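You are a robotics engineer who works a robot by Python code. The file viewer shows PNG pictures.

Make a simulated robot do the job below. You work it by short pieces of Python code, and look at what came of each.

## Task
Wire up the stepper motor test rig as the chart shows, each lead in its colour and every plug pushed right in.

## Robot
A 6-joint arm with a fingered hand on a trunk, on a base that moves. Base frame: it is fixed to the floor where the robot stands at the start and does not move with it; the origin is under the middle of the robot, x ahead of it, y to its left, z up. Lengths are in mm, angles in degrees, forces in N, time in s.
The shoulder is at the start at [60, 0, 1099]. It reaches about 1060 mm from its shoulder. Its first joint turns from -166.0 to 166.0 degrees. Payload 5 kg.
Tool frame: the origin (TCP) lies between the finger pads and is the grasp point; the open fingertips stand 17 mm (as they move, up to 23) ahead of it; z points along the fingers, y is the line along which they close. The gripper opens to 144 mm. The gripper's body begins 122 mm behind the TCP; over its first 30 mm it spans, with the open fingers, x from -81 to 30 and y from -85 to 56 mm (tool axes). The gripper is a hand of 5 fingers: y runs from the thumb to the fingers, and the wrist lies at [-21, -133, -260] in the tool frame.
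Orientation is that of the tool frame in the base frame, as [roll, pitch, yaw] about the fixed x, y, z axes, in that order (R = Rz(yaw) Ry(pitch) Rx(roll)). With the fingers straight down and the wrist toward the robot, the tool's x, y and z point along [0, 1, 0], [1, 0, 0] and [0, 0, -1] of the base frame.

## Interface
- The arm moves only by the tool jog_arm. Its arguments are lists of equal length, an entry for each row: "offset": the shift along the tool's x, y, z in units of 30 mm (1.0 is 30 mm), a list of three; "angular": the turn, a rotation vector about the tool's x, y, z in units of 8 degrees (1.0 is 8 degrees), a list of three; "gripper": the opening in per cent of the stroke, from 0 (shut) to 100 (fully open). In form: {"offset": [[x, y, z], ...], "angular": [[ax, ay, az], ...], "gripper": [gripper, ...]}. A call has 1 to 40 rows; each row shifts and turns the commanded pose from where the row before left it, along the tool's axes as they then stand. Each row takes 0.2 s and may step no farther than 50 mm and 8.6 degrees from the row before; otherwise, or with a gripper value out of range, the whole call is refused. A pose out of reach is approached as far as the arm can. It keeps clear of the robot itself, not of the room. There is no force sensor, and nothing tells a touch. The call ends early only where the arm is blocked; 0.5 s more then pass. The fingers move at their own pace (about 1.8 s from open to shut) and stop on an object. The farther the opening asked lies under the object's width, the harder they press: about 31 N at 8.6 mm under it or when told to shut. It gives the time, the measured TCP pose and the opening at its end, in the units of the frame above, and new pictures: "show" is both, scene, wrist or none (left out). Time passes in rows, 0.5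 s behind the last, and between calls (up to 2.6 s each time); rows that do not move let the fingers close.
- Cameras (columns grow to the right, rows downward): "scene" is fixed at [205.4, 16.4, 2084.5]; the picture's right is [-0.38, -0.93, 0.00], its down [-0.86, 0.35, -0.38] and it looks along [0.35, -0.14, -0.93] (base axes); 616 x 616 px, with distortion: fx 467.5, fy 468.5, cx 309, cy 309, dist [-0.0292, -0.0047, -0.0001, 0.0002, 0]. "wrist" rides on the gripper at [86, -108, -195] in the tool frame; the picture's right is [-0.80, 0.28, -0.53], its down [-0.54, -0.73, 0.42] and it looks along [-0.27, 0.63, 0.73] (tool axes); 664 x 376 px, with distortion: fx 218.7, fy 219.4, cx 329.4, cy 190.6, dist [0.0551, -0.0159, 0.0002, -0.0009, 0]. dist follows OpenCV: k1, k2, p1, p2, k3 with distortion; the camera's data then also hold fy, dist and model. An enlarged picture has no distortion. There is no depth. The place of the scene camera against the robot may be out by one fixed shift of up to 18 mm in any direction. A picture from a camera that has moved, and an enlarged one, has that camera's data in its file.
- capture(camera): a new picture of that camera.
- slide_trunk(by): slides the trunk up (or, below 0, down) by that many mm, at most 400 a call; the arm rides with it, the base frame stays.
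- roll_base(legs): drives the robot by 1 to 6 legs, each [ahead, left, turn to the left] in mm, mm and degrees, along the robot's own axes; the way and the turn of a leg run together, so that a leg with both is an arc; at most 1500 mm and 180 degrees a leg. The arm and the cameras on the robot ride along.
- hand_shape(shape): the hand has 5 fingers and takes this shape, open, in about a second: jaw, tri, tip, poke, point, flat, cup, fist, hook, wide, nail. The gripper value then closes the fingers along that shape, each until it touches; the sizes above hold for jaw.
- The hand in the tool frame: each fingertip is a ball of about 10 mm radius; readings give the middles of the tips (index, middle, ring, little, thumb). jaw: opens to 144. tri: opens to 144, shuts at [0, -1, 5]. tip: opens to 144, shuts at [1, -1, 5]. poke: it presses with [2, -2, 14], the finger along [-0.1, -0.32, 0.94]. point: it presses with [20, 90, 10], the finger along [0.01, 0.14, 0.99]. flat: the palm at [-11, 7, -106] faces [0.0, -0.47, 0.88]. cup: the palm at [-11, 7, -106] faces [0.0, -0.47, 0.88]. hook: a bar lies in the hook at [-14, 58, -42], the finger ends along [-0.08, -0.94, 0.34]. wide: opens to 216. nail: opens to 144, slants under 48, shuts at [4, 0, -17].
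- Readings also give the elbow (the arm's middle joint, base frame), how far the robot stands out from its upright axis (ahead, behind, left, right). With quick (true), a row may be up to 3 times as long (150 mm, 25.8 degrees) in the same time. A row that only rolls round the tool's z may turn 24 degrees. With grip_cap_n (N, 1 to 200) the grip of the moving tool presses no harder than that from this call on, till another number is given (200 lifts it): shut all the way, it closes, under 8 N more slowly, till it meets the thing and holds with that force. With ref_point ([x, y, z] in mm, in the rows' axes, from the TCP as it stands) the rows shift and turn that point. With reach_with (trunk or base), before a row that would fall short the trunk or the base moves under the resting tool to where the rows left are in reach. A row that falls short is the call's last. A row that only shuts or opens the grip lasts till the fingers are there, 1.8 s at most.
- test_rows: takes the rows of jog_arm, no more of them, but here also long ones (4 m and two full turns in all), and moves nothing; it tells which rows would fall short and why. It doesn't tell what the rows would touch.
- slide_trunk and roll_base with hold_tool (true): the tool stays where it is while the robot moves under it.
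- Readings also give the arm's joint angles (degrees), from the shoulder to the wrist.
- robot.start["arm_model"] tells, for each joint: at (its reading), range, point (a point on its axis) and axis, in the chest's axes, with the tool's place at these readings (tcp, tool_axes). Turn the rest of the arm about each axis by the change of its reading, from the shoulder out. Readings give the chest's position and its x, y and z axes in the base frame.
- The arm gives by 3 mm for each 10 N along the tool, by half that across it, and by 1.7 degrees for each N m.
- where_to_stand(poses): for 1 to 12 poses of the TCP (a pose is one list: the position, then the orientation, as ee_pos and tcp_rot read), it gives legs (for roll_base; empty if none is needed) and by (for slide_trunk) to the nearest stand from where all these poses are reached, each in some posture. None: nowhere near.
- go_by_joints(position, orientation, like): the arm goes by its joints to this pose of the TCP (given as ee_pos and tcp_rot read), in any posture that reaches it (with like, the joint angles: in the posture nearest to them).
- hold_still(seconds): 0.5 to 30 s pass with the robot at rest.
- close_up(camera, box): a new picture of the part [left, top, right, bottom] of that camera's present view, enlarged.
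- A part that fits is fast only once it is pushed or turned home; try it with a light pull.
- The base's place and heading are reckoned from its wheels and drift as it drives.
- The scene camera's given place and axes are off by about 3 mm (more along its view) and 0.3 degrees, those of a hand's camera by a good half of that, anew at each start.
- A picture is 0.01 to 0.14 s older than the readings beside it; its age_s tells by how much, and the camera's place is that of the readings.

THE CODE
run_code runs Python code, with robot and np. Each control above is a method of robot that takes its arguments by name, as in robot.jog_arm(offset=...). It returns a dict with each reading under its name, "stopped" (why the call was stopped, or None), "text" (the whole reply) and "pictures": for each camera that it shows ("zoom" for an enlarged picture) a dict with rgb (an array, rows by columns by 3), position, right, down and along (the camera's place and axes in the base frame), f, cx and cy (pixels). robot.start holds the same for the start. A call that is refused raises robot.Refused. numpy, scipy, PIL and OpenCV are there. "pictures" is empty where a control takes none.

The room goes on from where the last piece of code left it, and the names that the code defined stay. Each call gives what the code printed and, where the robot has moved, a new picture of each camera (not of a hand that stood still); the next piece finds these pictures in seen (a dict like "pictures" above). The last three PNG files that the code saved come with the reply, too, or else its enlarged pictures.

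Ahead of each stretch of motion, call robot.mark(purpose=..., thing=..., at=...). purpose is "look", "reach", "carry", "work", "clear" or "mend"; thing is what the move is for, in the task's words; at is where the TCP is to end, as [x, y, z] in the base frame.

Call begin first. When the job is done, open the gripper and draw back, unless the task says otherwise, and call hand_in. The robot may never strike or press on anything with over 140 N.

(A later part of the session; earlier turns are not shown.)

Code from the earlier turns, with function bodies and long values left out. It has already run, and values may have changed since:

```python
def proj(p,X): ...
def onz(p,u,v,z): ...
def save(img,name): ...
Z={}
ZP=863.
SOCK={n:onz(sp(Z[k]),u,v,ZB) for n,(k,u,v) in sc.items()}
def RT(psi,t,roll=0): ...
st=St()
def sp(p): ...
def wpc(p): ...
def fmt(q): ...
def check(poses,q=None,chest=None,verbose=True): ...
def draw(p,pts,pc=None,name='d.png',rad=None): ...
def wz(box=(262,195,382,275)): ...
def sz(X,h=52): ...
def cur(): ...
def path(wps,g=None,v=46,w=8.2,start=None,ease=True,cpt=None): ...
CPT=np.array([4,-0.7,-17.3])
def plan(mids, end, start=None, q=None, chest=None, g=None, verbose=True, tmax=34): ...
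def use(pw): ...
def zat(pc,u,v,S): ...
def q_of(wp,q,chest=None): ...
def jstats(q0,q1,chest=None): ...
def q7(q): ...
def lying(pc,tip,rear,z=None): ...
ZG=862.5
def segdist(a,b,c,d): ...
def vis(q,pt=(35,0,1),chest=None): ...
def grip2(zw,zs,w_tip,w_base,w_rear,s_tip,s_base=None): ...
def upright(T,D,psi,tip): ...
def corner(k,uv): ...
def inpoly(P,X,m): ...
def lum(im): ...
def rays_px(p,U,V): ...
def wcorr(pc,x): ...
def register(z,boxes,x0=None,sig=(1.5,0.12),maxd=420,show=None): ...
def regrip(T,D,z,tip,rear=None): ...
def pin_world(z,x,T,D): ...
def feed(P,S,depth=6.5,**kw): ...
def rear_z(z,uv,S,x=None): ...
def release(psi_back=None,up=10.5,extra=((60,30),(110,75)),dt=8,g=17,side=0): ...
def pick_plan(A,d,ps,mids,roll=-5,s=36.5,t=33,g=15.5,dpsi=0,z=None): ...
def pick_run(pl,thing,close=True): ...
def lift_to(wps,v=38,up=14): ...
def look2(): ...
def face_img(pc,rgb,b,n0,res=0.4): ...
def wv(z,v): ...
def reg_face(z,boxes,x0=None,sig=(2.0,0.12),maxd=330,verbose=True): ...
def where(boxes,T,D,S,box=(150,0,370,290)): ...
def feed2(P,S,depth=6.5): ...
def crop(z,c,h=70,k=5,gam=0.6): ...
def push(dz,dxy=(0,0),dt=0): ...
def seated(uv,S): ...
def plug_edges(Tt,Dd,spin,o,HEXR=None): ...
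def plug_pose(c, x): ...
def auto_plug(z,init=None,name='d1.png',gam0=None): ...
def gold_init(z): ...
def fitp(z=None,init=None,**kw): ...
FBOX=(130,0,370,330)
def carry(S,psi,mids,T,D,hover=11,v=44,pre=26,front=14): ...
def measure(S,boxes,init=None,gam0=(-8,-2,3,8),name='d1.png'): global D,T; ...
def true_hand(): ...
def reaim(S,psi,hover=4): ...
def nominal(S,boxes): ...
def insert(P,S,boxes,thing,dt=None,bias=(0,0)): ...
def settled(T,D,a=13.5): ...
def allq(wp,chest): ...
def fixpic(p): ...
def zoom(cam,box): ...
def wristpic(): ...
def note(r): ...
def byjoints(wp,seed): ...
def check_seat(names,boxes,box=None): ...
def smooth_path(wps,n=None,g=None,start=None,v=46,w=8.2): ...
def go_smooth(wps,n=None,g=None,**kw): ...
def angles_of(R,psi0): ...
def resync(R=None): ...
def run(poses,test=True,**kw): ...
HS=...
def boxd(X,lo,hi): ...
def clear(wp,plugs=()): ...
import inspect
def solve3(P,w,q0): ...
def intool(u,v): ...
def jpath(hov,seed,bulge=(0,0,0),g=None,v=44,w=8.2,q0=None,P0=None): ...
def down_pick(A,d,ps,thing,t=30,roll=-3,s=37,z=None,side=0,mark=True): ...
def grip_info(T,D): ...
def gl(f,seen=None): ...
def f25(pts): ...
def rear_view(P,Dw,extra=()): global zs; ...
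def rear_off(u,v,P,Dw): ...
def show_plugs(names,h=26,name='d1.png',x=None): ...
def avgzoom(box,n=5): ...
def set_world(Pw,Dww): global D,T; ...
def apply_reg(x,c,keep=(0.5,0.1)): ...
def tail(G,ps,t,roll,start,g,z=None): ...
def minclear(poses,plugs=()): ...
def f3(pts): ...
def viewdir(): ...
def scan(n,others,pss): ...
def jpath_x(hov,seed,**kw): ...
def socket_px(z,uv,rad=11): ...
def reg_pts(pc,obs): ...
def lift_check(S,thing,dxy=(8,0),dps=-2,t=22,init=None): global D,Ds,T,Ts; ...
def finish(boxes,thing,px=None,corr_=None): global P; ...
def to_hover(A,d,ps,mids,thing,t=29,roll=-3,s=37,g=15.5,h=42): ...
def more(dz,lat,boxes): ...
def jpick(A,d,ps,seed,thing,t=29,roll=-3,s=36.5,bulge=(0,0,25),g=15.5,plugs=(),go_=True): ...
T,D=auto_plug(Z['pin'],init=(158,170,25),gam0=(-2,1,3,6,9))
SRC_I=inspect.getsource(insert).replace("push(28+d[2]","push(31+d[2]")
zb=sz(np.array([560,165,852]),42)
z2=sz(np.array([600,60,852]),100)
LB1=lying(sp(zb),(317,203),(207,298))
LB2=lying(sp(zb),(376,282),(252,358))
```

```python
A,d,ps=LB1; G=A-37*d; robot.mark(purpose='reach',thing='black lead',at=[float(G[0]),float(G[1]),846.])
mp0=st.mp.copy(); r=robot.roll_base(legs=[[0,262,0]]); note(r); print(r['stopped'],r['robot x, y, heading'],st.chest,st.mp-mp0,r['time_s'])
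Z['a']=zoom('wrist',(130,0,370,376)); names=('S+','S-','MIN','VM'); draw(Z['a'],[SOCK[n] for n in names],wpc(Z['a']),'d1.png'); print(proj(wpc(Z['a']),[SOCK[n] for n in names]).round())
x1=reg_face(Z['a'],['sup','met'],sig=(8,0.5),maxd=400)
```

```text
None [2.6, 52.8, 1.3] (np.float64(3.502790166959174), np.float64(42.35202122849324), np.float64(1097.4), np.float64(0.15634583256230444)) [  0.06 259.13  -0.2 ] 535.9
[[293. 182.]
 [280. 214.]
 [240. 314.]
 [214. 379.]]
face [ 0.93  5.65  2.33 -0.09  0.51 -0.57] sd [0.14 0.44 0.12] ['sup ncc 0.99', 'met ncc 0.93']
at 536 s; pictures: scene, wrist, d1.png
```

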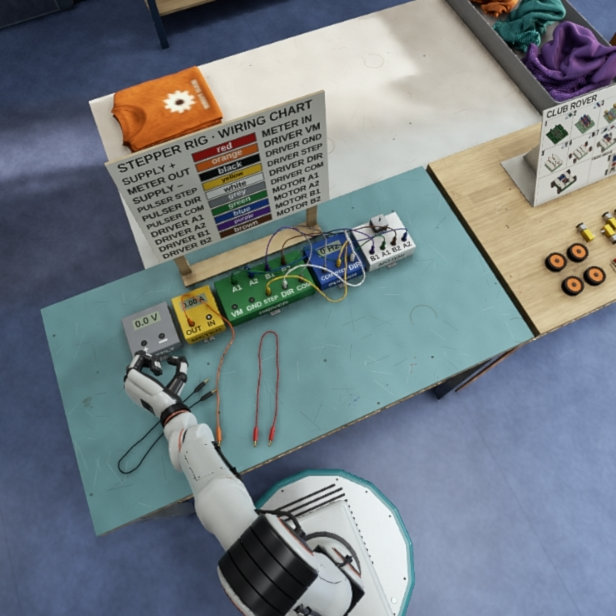

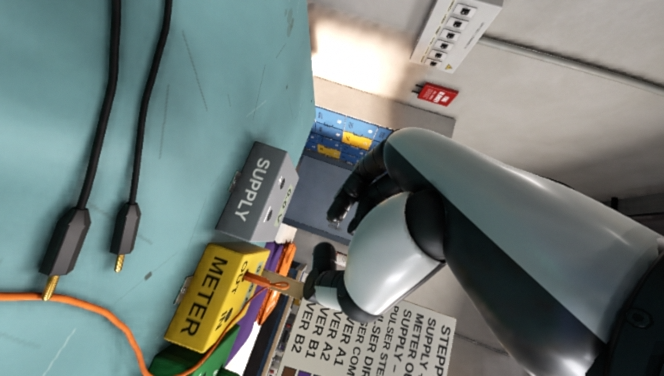

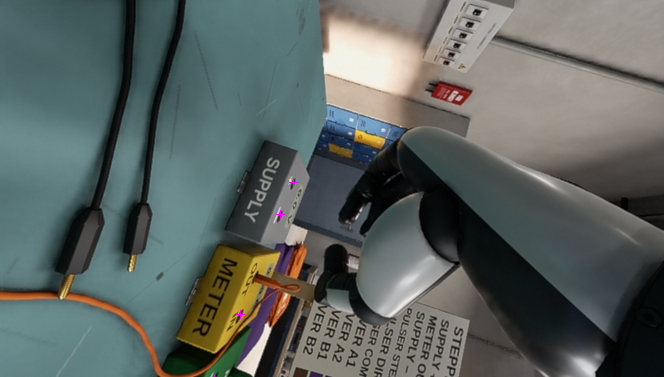

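```python
x2=reg_face(Z['a'],['sup','met'],x0=[1,3,0,0,0,0],sig=(8,0.1),maxd=400)
Z['b']=wz((30,190,160,310)); save(Z['b']['rgb'],'d1.png')
for x_ in (np.zeros(6),x1,x2):
    pcx=wcorr(wpc(Z['a']),x_); print(x_.round(2),(onz(pcx,131,271,ZP)-LB1[0]).round(1),(onz(pcx,61,299,ZP)-LB2[0]).round(1))
print(wpc(Z['a'])['position'])
```

```text
face [-0.28  2.99  0.81  0.09  0.16 -0.12] sd [0.13 0.34 0.12] ['sup ncc 0.99', 'met ncc 0.91']
[0. 0. 0. 0. 0. 0.] [ 3.5 -2.7 -0. ] [ 3.3 -3.4  0. ]
[ 0.93  5.65  2.33 -0.09  0.51 -0.57] [ 3.8  0.6 -0. ] [ 3.6 -0.   0. ]
[-0.28  2.99  0.81  0.09  0.16 -0.12] [ 3.1  0.  -0. ] [ 2.8 -0.7  0. ]
[422.47 208.87 988.07]
at 536 s; pictures: d1.png
```

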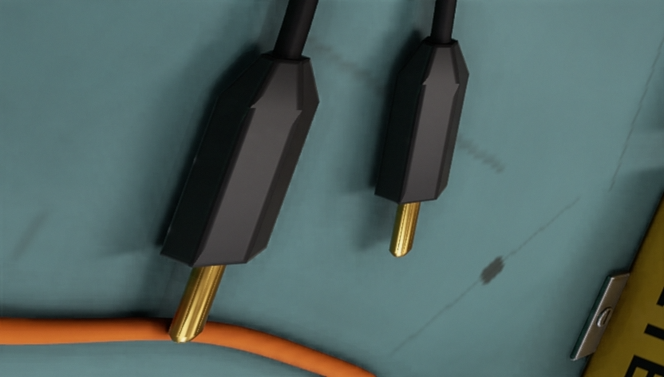

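```python
apply_reg(x2,wpc(Z['a'])['position'],keep=(0,0)); resync(); print(st.mp-st.p)
A,d,ps=LB1; G=A-37*d; nrm=np.array([d[1],-d[0],0]); hov=[G[0]-2.5*nrm[0],G[1]-2.5*nrm[1],ZG+42,ps,28,-5]
jp,Qo=jpath_x(hov,[-30,50,63,-147,-136,68],bulge=(0,0,30),g=14.5); print(minclear(jp,('MOUT',)),np.array([angles_of(R,220) for p,R,_ in jp]).round()[::2].T)
wps=plan([(625,225,1000,205,-55,0),(595,200,975,255,-15,-2)],hov,g=14.5)
if wps: poses,_=path(wps,g=14.5); check(poses); print(minclear(poses,('MOUT',)))
```

```text
[-3.29 -8.16 -0.  ] [ 0.  0. -1.] (np.float64(2.862939617439406), np.float64(46.2425231416365), np.float64(1097.4), np.float64(0.0334835170235276))
resynced [658.03 220.12 986.61] 154.9840568964655 -65.50014325343552 -0.0829384873682908
[ 0.57  0.03 -0.41]
rows 25 min |q5| 49.1 min [ -28.   11.   64. -148. -135.  -64.] max [ 11.  55. 141.  17. -49.  68.]
{} [[159. 173. 187. 202. 216. 229. 240. 251. 261. 270. 278. 286. 291.]
 [-67. -69. -67. -64. -60. -54. -45. -34. -22.  -9.   5.  18.  28.]
 [ -1.  -8. -13. -16. -14. -10.  -5.  -2.   1.   1.   0.  -2.  -5.]]
margin 10.0 rows 23 (1, 1) q end [ -28.   55.   64. -148. -135.   68.]
rows 23 ok True maxerr 0.0 min [ -28.    9.   60. -148. -141.  -65.] max [  4.  55. 137.  15. -43.  70.] end [ -28.   55.   64. -148. -135.   68.] sing 52 maxstep 21
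{}
at 536 s; pictures: scene, wrist
```

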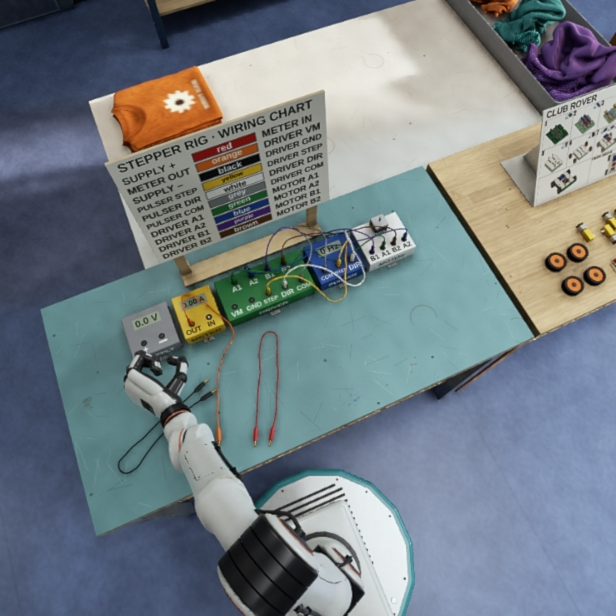

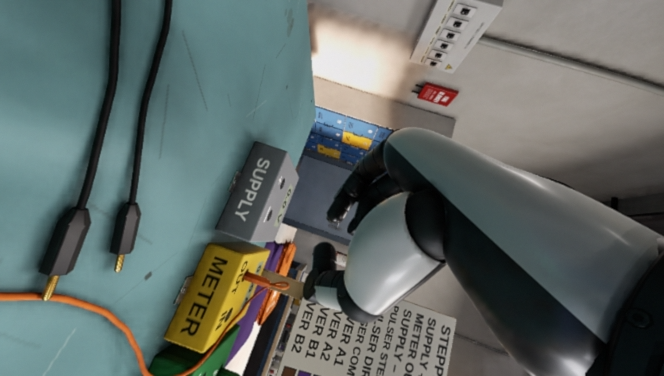

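```python
run(poses); st.psi,st.t,st.roll=hov[3:]
Z['hw']=wz((240,175,400,305)); zz=Z['hw']['rgb']; save((255*(zz/255.)**0.7).astype(np.uint8),'d1.png')
```

```text
t 541.0 stop None pos [583.8, 195.9, 887.6] err [ 0.74 -1.79  0.13] rot err [-0.05 -0.18  0.28] w 20.7 q [-28.0, 55.0, 64.0, -148.0, -135.0, 67.0] tips [4.1, 22.7, -15.8] [2.5, -22.0, -18.1]
at 541 s; pictures: scene, wrist, d1.png
```

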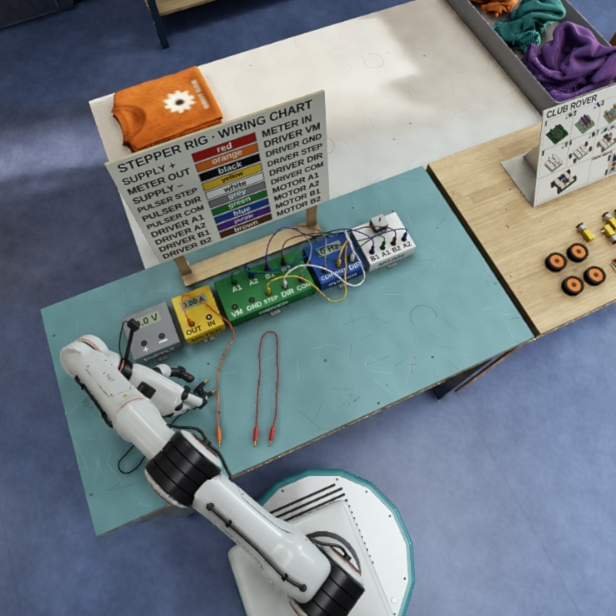

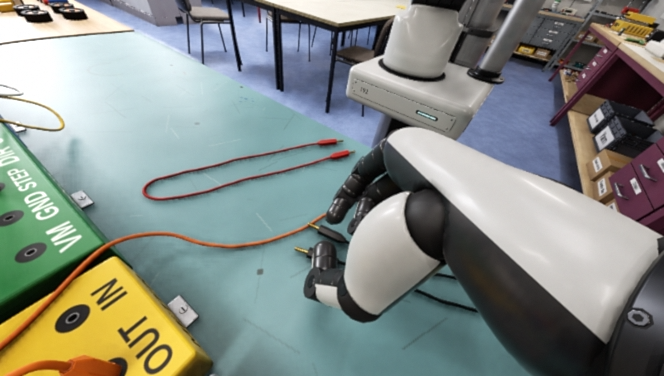

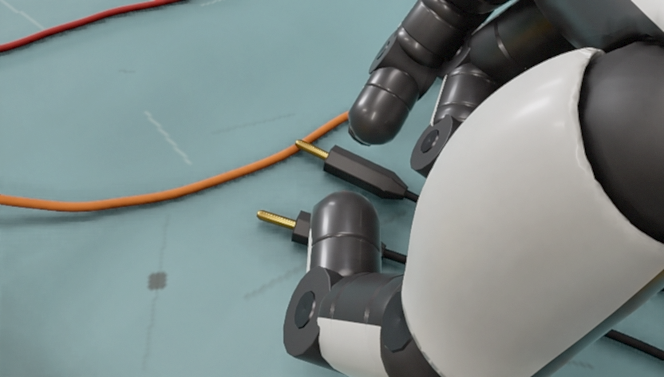

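```python
A,d,ps=lying(wpc(Z['hw']),(257,212),(384,252)); A2,d2,ps2=lying(wpc(Z['hw']),(296,143),(405,192))
nrm=np.array([d[1],-d[0],0]); G=A-35.5*d-(st.mp-st.p)*[1,1,0]*0.7; print('gap',(A2-36*d2-(A-36*d))@nrm)
def wp_(side,dz,roll=-5): X=G+side*nrm; return [X[0],X[1],ZG+dz,ps,28,roll]
pa,e1=path([wp_(-2,16),wp_(-2,7)],v=11,ease=False); pb,e2=path([wp_(-9,5.5),wp_(-15,3),wp_(-16,0)],start=e1,v=5,ease=False)
ok,Q=check(pa+pb); assert ok
run(pa+pb); st.psi,st.t,st.roll=e2[3:]
Z['hw']=wz((260,175,420,295)); zz=Z['hw']['rgb']; save((255*(zz/255.)**0.6).astype(np.uint8),'d1.png')
```

```text
tip [596.68 149.74 854.5 ] psi 292.1 len 52.6
tip [561.31 139.33 854.5 ] psi 283.5 len 51.6
gap 31.298882165272833
rows 8 ok True maxerr 0.0 min [ -28.   56.   59. -152. -133.   64.] max [ -28.   62.   65. -149. -130.   66.] end [ -28.   62.   59. -150. -132.   65.] sing 60 maxstep 1
t 543.0 stop None pos [598.4, 203.4, 846.9] err [ 1.27 -0.04  1.43] rot err [-0.32 -0.3  -0.01] w 20.8 q [-28.0, 62.0, 59.0, -150.0, -133.0, 66.0] tips [4.1, 22.7, -15.8] [2.8, -19.5, -18.0]
at 543 s; pictures: scene, wrist, d1.png
```

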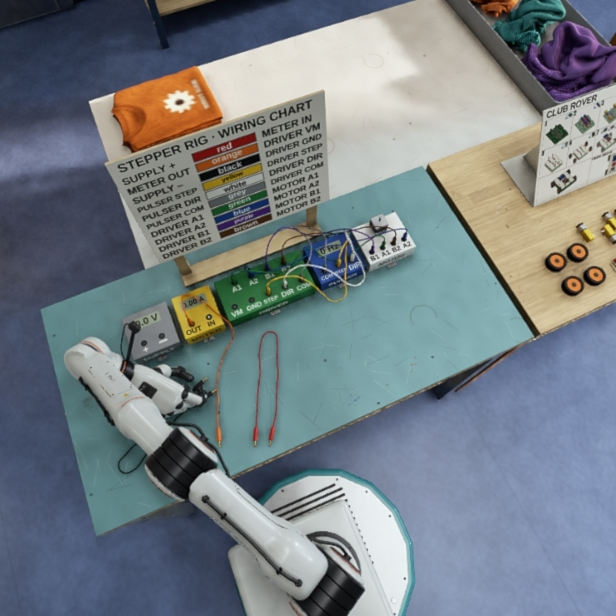

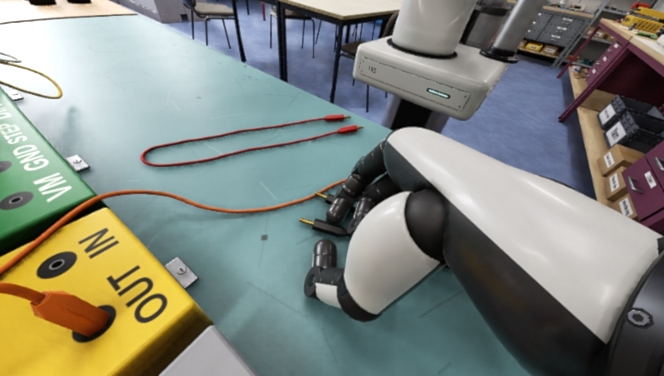

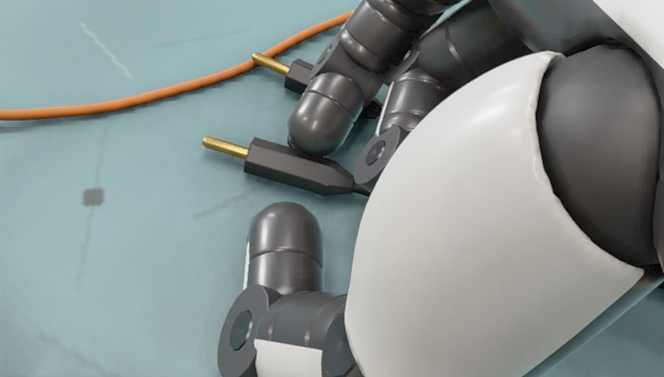

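```python
A,d,ps=lying(wpc(Z['hw']),(203,141),(353,187)); print([(st.mR.T@(X-st.mp)).round(1) for X in (A,A-36*d)])
run([(st.p,st.R,0)],grip_cap_n=30)
Z['hw']=wz((280,185,400,285)); zz=Z['hw']['rgb']; save((255*(zz/255.)**0.6).astype(np.uint8),'d2.png')
S=SOCK['GND']; good=lift_check(S,'black lead',dxy=(-2,0),dps=-6,t=21); print(good)
```

```text
tip [601.93 150.81 854.5 ] psi 292.3 len 52.7
[array([32. , 10.3,  9.6]), array([ 0.4, 10.4, -7.5])]
t 544.6 stop None pos [598.6, 203.4, 846.5] err [ 1.47 -0.04  1.03] rot err [-0.28 -0.38 -0.06] w 3.1 q [-28.0, 62.0, 59.0, -150.0, -133.0, 66.0] tips [4.7, 10.8, -15.2] [3.0, -14.1, -18.1]
rows 4 ok True maxerr 0.0 min [ -28.   56.   60. -150. -137.   66.] max [ -24.   61.   60. -140. -133.   67.] end [ -24.   56.   60. -140. -137.   67.] sing 56 maxstep 5
t 546.0 stop None pos [594.1, 207.7, 896.1] err [-0.39  2.07  1.12] rot err [-0.12 -0.05 -0.28] w 1.4 q [-24.0, 56.0, 59.0, -139.0, -138.0, 68.0] tips [4.7, 10.8, -15.2] [3.4, -12.9, -18.1]
init [  0.95 166.   177.    22.  ]
plug fit px [163.42 175.36  22.73   2.52   7.77] others [(np.float64(2.29), np.float64(2.5)), (np.float64(2.29), np.float64(2.5)), (np.float64(2.28), np.float64(2.7)), (np.float64(2.28), np.float64(2.7)), (np.float64(2.27), np.float64(3.1))] 
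 T [35.64  0.31  1.45] a 16.3 b -0.6 grip at 35.6
axis at x=2: [ 2.    0.65 -8.41] a 16.3 b -0.6 L 35.6
True
at 546 s; pictures: scene, wrist, d2.png, d1.png
```

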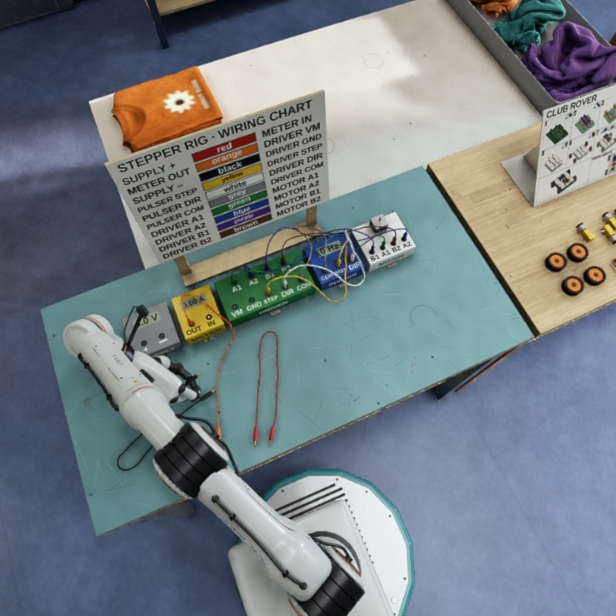

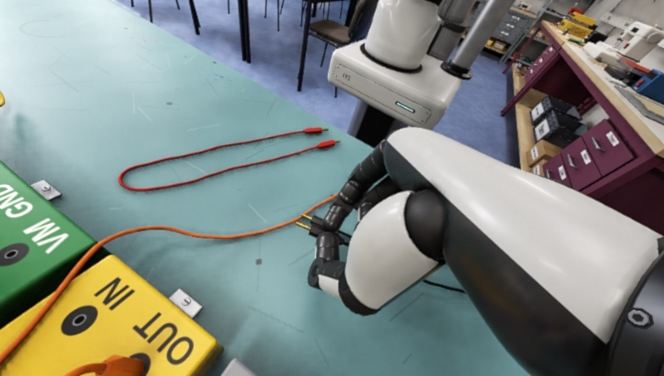

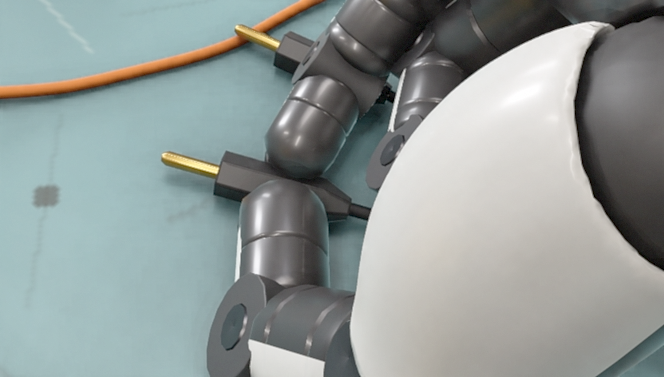

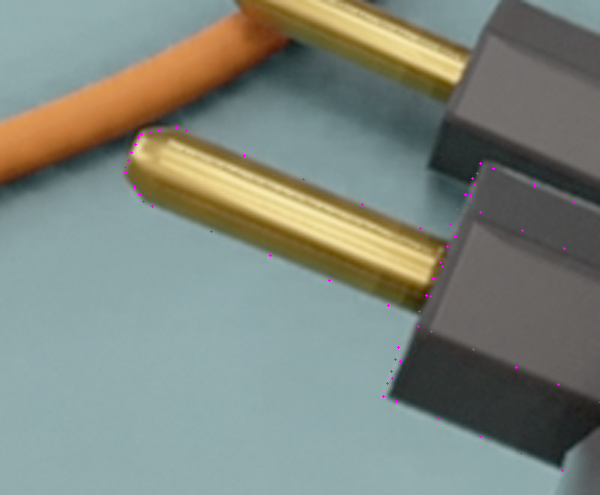

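```python
S=SOCK['S-']; robot.mark(purpose='carry',thing='black lead',at=[float(v) for v in S+[0,0,45]])
Ts,Ds=settled(T,D,13); e=upright(Ts,Ds,158,S+[0,0,-18]); print(clear(e,('MOUT',)),allq(e,st.chest),(e[:3]+RT(*e[3:])@(HS[21,:3]-CPT)).round())
carry(S,158,[(615,205,985,250,-20,0),(665,225,1020,205,-58,0)],Ts,Ds,hover=10,pre=36,front=10)
P,Dw=measure(S,['sup','met'],gam0=(-2,2,5,8)); grip_info(T,D); save(Z['pin']['rgb'],'d3.png'); rear_view(P,Dw)
```

```text
{'sup': (6, 1), 'met': (13, 5), 'table': (9, 21)} [122,23,-68,-65] [122,166,68,78] [506. 200. 877.]
margin 13.3 rows 22 (1, 1) q end [-21.  26. 125.  22. -59. -69.]
rows 27 ok True maxerr 0.0 min [ -23.   17.   58. -136. -139.  -69.] max [  4.  55. 128.  22. -53.  68.] end [-20.  32. 123.  22. -64. -67.] sing 52 maxstep 19
t 552.5 stop None pos [748.9, 244.9, 948.0] err [0.76 0.19 2.9 ] rot err [-0.15 -0.26  0.11] w 0.2 q [-20.0, 32.0, 123.0, 22.0, -64.0, -67.0] tips [5.1, 9.2, -15.7] [3.0, -13.4, -17.1]
face [-1.01 -0.72  0.2   0.28  0.22 -0.03] sd [0.08 0.31 0.16] ['sup ncc 0.99', 'met ncc 0.99']
init [  1. 165. 168.  24.]
plug fit px [165.22 168.95  24.7    4.72  -1.14] others [(np.float64(2.33), np.float64(4.7)), (np.float64(2.33), np.float64(4.7)), (np.float64(2.33), np.float64(4.7)), (np.float64(2.33), np.float64(4.7)), (np.float64(2.32), np.float64(4.7))] 
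 T [36.19  0.53 -0.07] a 13.5 b 0.1 grip at 35.3
tip - socket [ 1.15 -2.44 11.66] dir [ 0.01 -0.   -1.  ] hand-cmd [ 1.29 -1.42  1.96]
axis at x=2: [ 2.    0.48 -8.25] a 13.5 b 0.1 L 35.3
rear predicted px [[311.8 311.8]]
at 552 s; pictures: scene, wrist, d1.png, d3.png, d2.png
```

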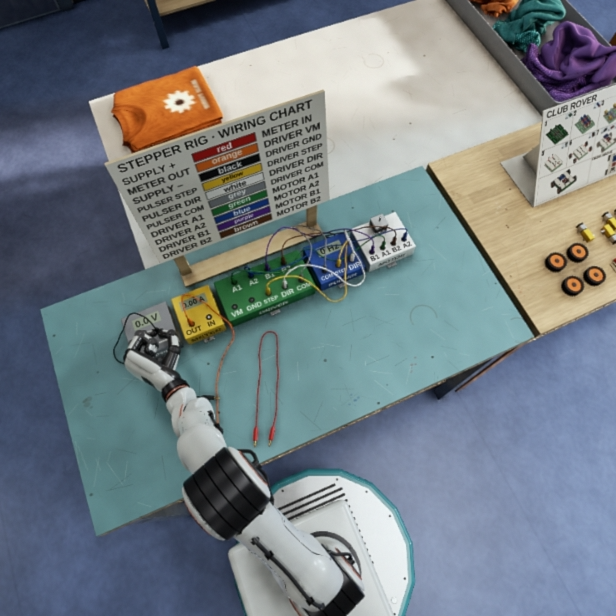

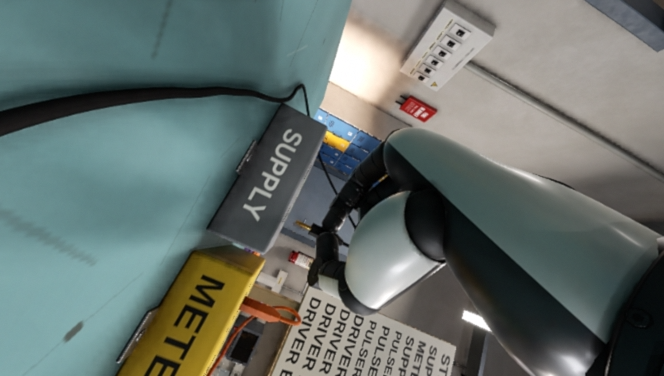

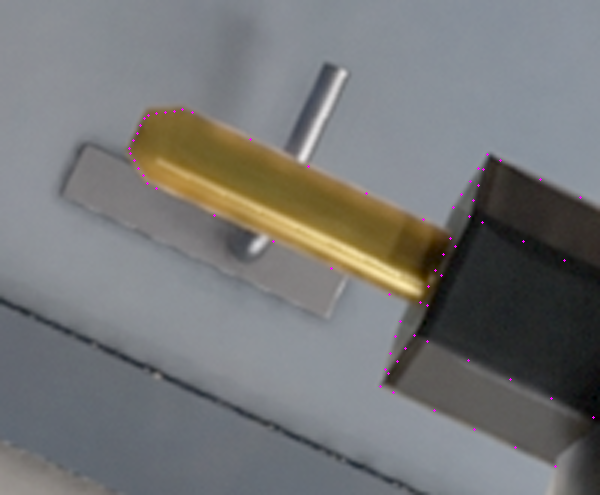

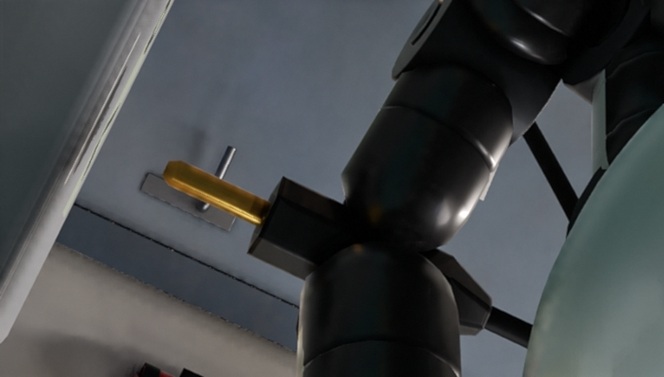

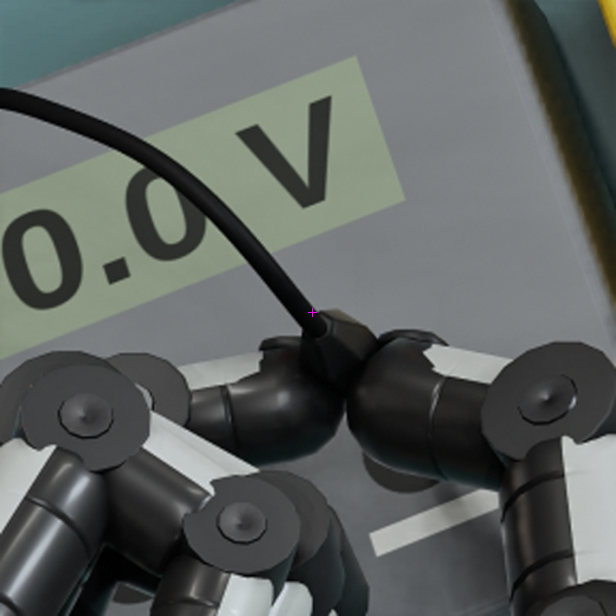

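```python
finish(['sup','met'],'black lead',(319,327))
```

```text
rear seen - fit [-3.07 -0.39  0.  ]
along -3.1 across -0.0
[-1.68 -2.77 11.66]
t 554.2 stop None pos [749.6, 246.6, 929.3] err [-0.19 -0.89  2.36] rot err [-0.15 -0.26  0.11] w 0.1 q [-20.0, 34.0, 122.0, 23.0, -66.0, -66.0] tips [5.1, 9.2, -15.7] [4.0, -13.4, -17.7]
nominal tip [-0.09 -0.83 -4.6 ] hand-cmd [ 2.33 -1.98  2.86]
t 556.5 stop None pos [751.6, 248.3, 912.6] err [ 1.82  0.34 13.15] rot err [-0.11 -0.93  0.07] w 0.2 q [-20.0, 36.0, 120.0, 21.0, -63.0, -65.0] tips [5.6, 10.3, -14.8] [-0.2, -12.9, -18.3]
nominal tip [ -1.09   0.79 -21.31] hand-cmd [ 2.43 -2.51 13.42]
rear px if home [522. 329.] 1 mm short [528. 331.] cam z 882
True
at 557 s; pictures: scene, wrist, d1.png
```

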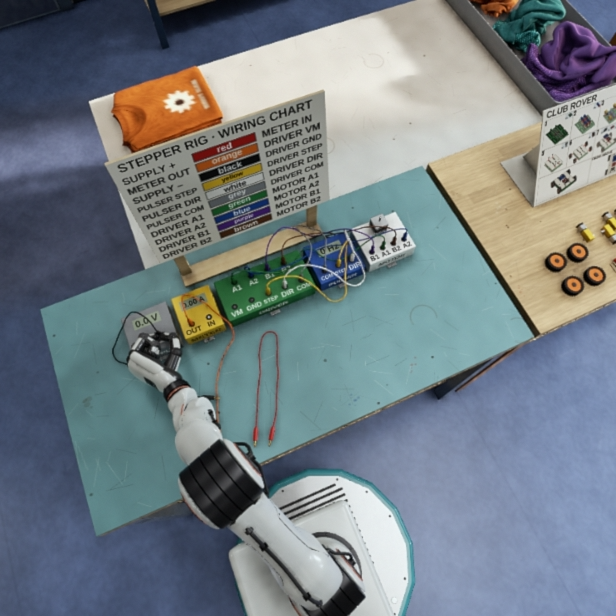

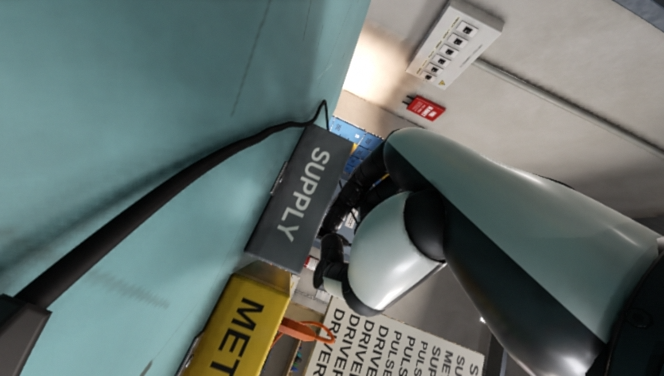

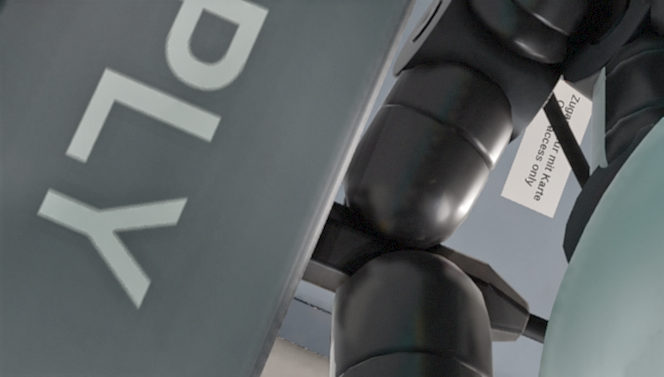

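```python
robot.mark(purpose='clear',thing='black lead',at=[float(v) for v in st.p+[-102,41,88]])
release(up=13); check_seat(['S-'],['sup','met'])
zb=sz(np.array([560,165,852]),42); save(zb['rgb'],'d2.png')
```

```text
t 559.5 stop None pos [648.2, 288.1, 987.7] err [1.42 0.61 3.2 ] rot err [-0.34 -0.19  0.06] w 26.0 q [-30.0, 13.0, 134.0, 30.0, -45.0, -74.0] tips [3.3, 22.8, -16.5] [3.2, -24.6, -17.8]
at 560 s; pictures: scene, wrist, d1.png, d2.png
```

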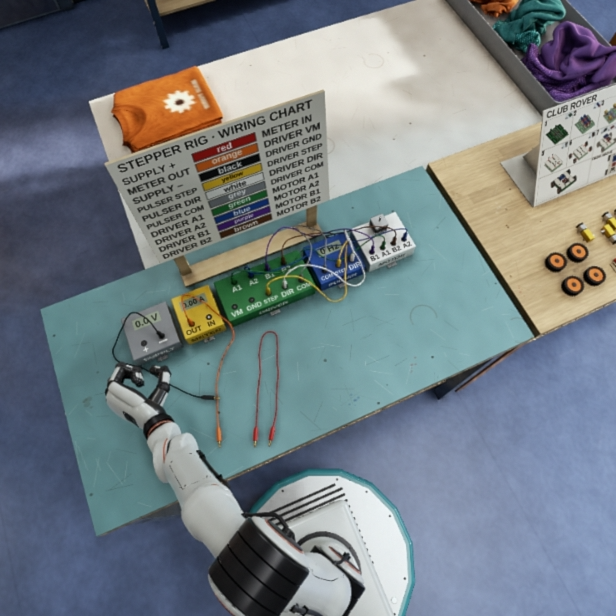

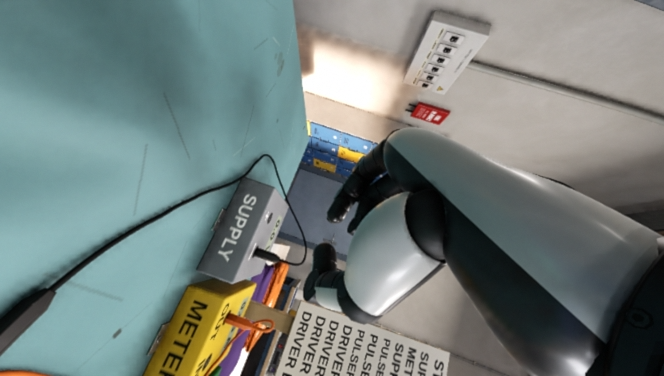

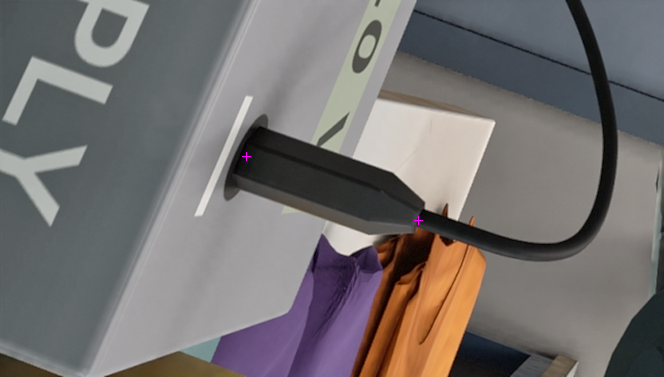

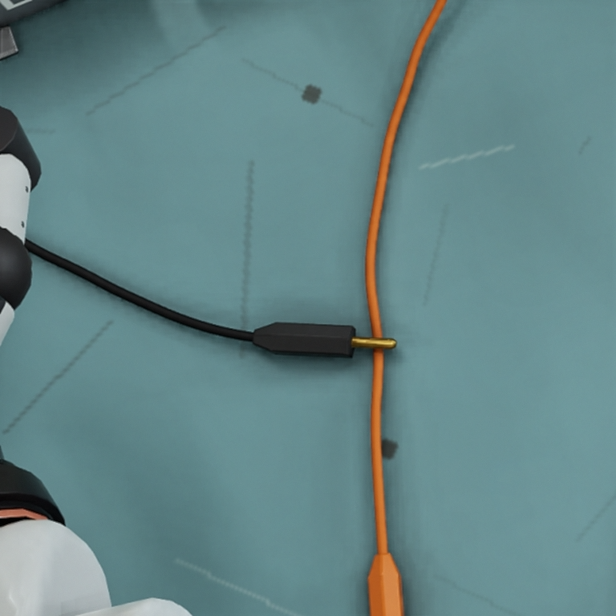

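```python
A,d,ps=lying(sp(zb),(397,344),(253,337)); A=A+[1.5,0.7,0]
pl=pick_plan(A,d,ps,[(615,255,1000,190,-58,0),(580,215,975,222,-18,-1)],roll=-3,t=29,s=36); assert pl
print(minclear(pl[0][:-6],('S-','MOUT')))
pick_run(pl,'black lead'); zz=Z['hw']['rgb']; save((255*(zz/255.)**0.6).astype(np.uint8),'d2.png')
S=SOCK['GND']; good=lift_check(S,'black lead',dxy=(4,6),dps=-4,t=21); print(good)
```

```text
tip [533.49 137.99 854.5 ] psi 244.9 len 52.7
margin 9.0 rows 18 (1, 1) q end [ -15.   59.   59. -117. -142.  105.]
rows 23 ok True maxerr 0.0 min [ -26.    9.   59. -121. -142.  -66.] max [ -0.  62. 136.  17. -42. 105.] end [ -15.   62.   59. -121. -136.  100.] sing 52 maxstep 23
{}
t 566.0 stop None pos [547.6, 186.3, 847.2] err [0.74 1.04 1.71] rot err [-0.22 -0.41 -0.02] w 3.0 q [-16.0, 61.0, 59.0, -122.0, -136.0, 100.0] tips [4.9, 9.5, -16.0] [3.0, -15.1, -18.2]
rows 4 ok True maxerr 0.0 min [ -16.   52.   59. -121. -138.   95.] max [ -13.   61.   65. -120. -131.  101.] end [ -13.   52.   65. -120. -131.   95.] sing 56 maxstep 4
t 567.3 stop None pos [554.4, 194.4, 896.9] err [2.45 0.81 1.95] rot err [-0.29 -0.3  -0.25] w 2.5 q [-13.0, 52.0, 65.0, -120.0, -131.0, 96.0] tips [5.6, 10.2, -16.0] [4.2, -15.1, -18.0]
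init [  0.98 159.   176.    22.  ]
plug fit px [163.59 177.21  23.64   3.13  -2.77] others [(np.float64(2.14), np.float64(3.1)), (np.float64(2.14), np.float64(3.1)), (np.float64(2.14), np.float64(3.1)), (np.float64(2.14), np.float64(3.1)), (np.float64(2.14), np.float64(3.1))] 
 T [35.56 -0.06  1.23] a 15.4 b -0.0 grip at 35.3
axis at x=2: [ 2.   -0.03 -8.02] a 15.4 b -0.0 L 35.3
True
at 567 s; pictures: scene, wrist, d2.png, d1.png
```

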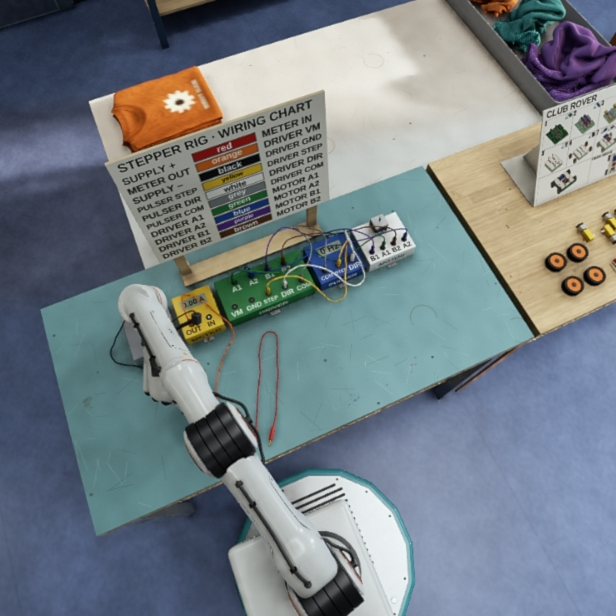

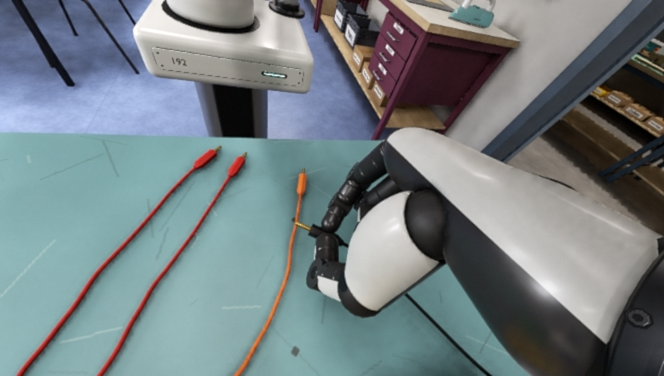

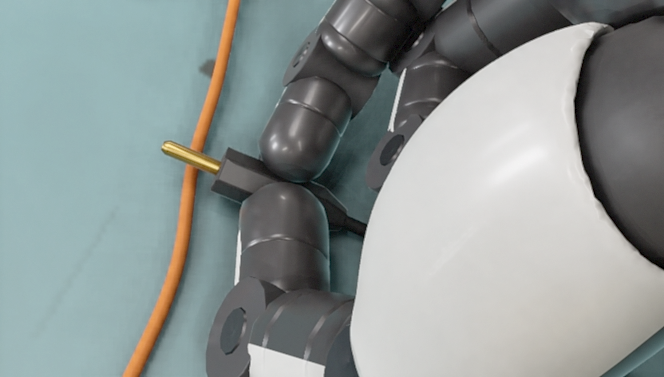

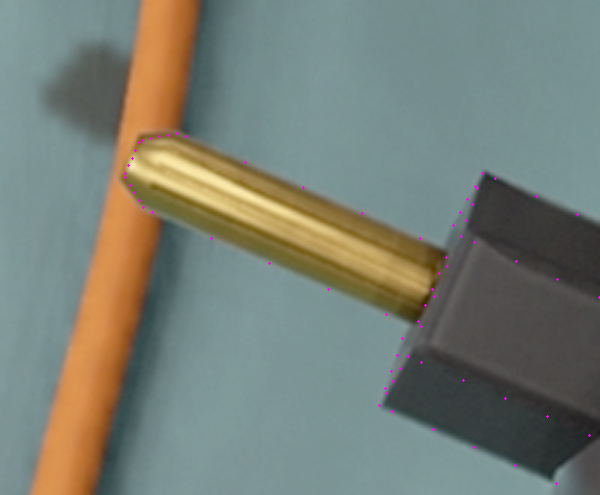

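```python
Ts,Ds=settled(T,D,13); mids=[(610,228,1080,226,-15,0),(728,228,1260,200,-52,0),(815,115,1220,180,-72,0),(802,0,1078,164,-76,0)]
e=upright(Ts,Ds,156,S+[0,0,-18]); print(clear(e,('STEP','A1','A2')))
print(minclear(path(mids)[0],('S-','MOUT','A1')))
carry(S,156,mids,Ts,Ds,hover=10,pre=40,front=-8)
P,Dw=measure(S,['drv','met'],gam0=(-2,2,5,8)); grip_info(T,D); save(Z['pin']['rgb'],'d3.png'); rear_view(P,Dw)
```

```text
{'met': (13, 2), 'drv': (5, 1), 'table': (9, 21), 'STEP': (20, 5)}
{}
margin 19.3 rows 22 (1, 1) q end [ 15.  26. 123. -18. -63. -48.]
rows 28 ok True maxerr 0.0 min [ -13.   15.   67. -119. -129.  -50.] max [ 15.  49. 124. -14. -48.  93.] end [ 14.  31. 124. -14. -68. -50.] sing 69 maxstep 12
t 574.1 stop None pos [758.9, -15.4, 945.1] err [-0.76 -0.18  0.29] rot err [-0.24 -0.33 -0.19] w 2.3 q [14.0, 31.0, 124.0, -13.0, -68.0, -50.0] tips [5.4, 9.1, -15.8] [3.9, -14.5, -17.5]
face [-2.13 -2.68  0.65  0.11  0.23 -0.01] sd [0.07 0.11 0.1 ] ['drv ncc 0.99', 'met ncc 0.95']
init [  0.98 172.   175.    26.  ]
plug fit px [167.19 171.4   25.19   4.31  -0.41] others [(np.float64(2.33), np.float64(4.3)), (np.float64(2.33), np.float64(4.3)), (np.float64(2.33), np.float64(4.3)), (np.float64(2.33), np.float64(4.3)), (np.float64(2.33), np.float64(4.2))] 
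 T [35.7   0.49  0.19] a 13.7 b 0.8 grip at 35.0
tip - socket [ 0.14 -2.69 11.35] dir [ 0.02  0.   -1.  ] hand-cmd [1.09 0.29 1.2 ]
axis at x=2: [ 2.    0.04 -8.02] a 13.7 b 0.8 L 35.0
rear predicted px [[307.6 312.3]]
at 574 s; pictures: scene, wrist, d1.png, d3.png, d2.png
```

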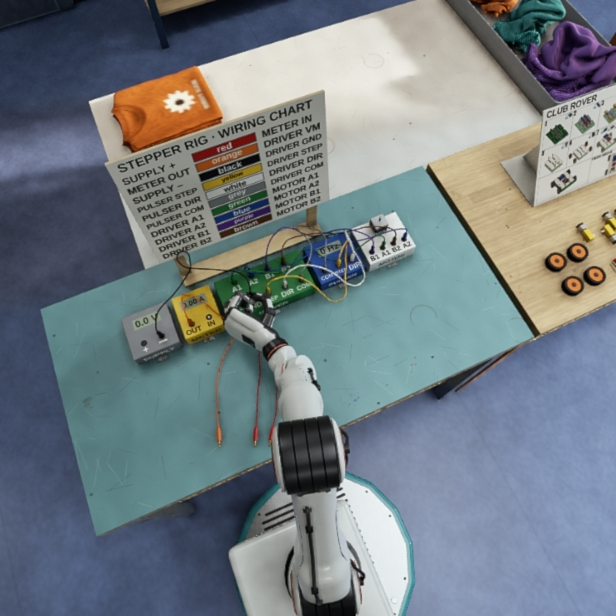

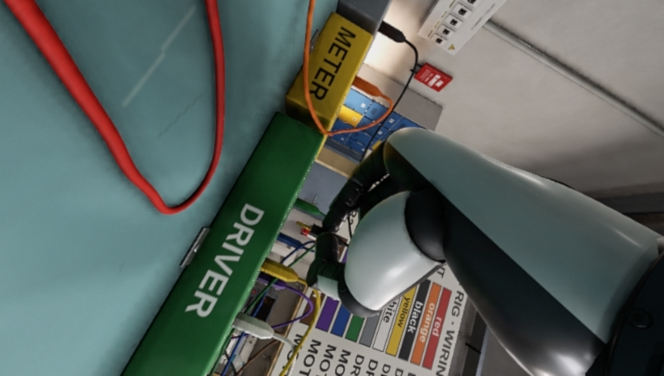

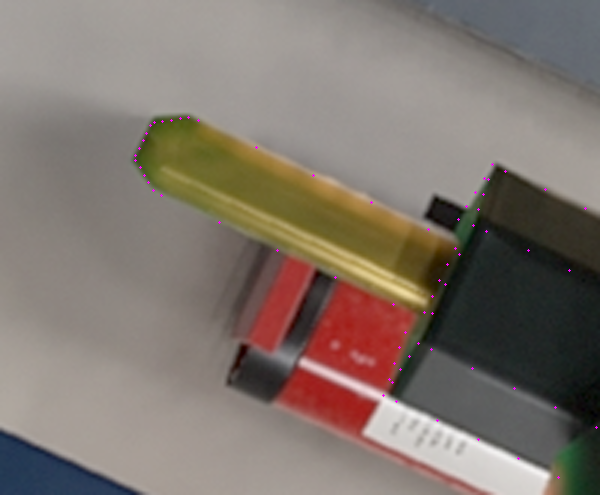

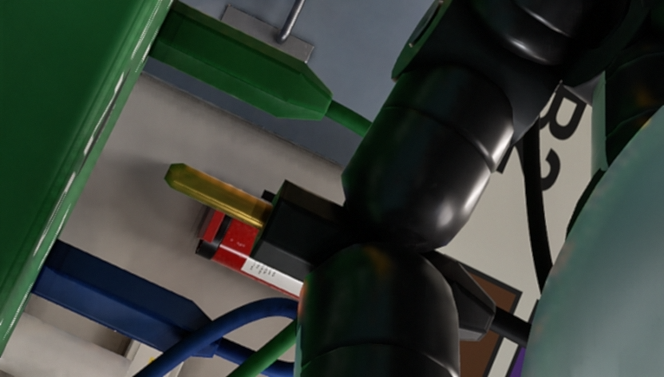

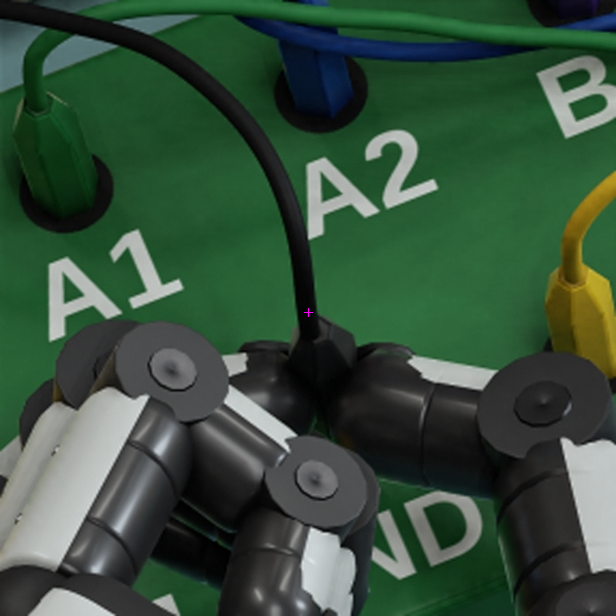

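```python
finish(['drv','met'],'black lead',(311,329))
```

```text
rear seen - fit [-3.21  0.52  0.  ]
along -3.2 across 0.7
[-2.74 -2.89 11.35]
t 575.7 stop None pos [762.5, -13.5, 929.8] err [ 0.13 -1.23  2.84] rot err [-0.28 -0.31 -0.18] w 1.9 q [14.0, 34.0, 123.0, -12.0, -70.0, -51.0] tips [5.4, 9.1, -15.8] [3.9, -14.5, -17.5]
nominal tip [-0.24 -0.21 -5.11] hand-cmd [ 0.78 -2.48  3.25]
t 577.6 stop None pos [763.4, -12.5, 912.2] err [ 0.96 -0.36 12.21] rot err [-0.37 -0.71  0.11] w 1.4 q [14.0, 35.0, 122.0, -14.0, -67.0, -49.0] tips [5.2, 10.1, -14.8] [-0.4, -13.1, -18.4]
nominal tip [ -0.94   0.48 -20.42] hand-cmd [ 0.32 -2.3  13.27]
rear px if home [519. 328.] 1 mm short [525. 331.] cam z 884
True
at 578 s; pictures: scene, wrist, d1.png
```

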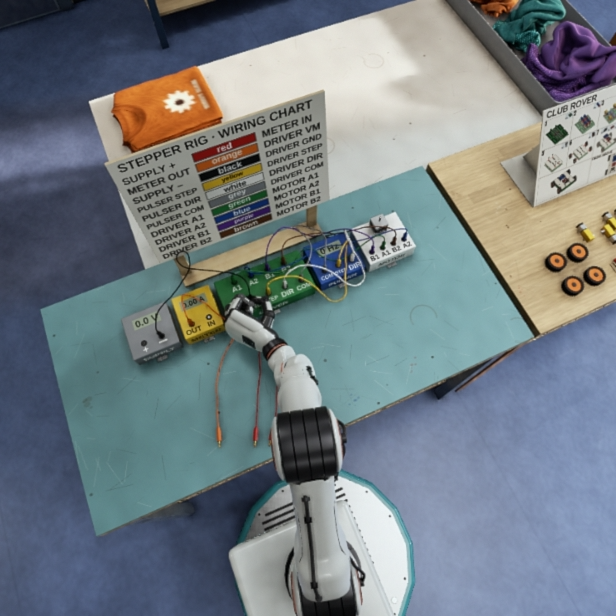

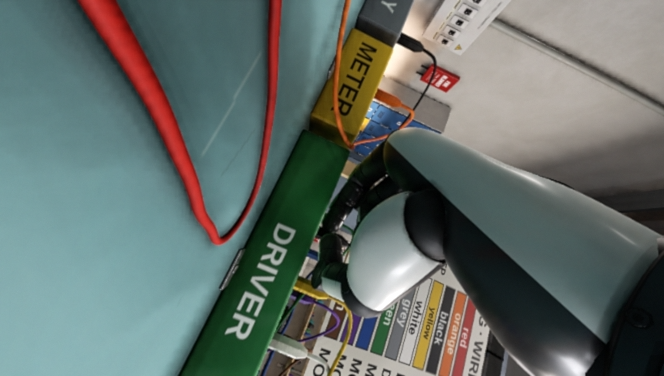

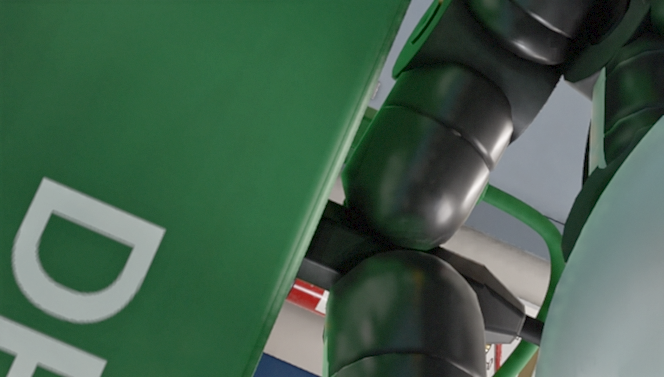

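```python
robot.mark(purpose='clear',thing='black lead',at=[float(v) for v in st.p+[-100,45,88]])
release(up=13); check_seat(['GND'],['drv','met'])
xr=reg_face(zoom('wrist',FBOX),['drv','met'])
zr=sz(np.array([410,100,852]),48); save(zr['rgb'],'d2.png')
z2=sz(np.array([740,110,900]),70); save(z2['rgb'],'d3.png')
```

```text
t 580.6 stop None pos [662.0, 29.6, 985.6] err [ 1.09 -1.38  0.57] rot err [-0.15 -0.04 -0.17] w 25.4 q [11.0, 9.0, 140.0, -23.0, -51.0, -42.0] tips [2.8, 23.0, -15.6] [3.5, -25.0, -17.0]
face [-0.9  -1.07  0.89  0.    0.1   0.01] sd [0.09 0.5  0.13] ['drv ncc 0.99', 'met ncc 0.98']
at 581 s; pictures: scene, wrist, d1.png, d2.png, d3.png
```

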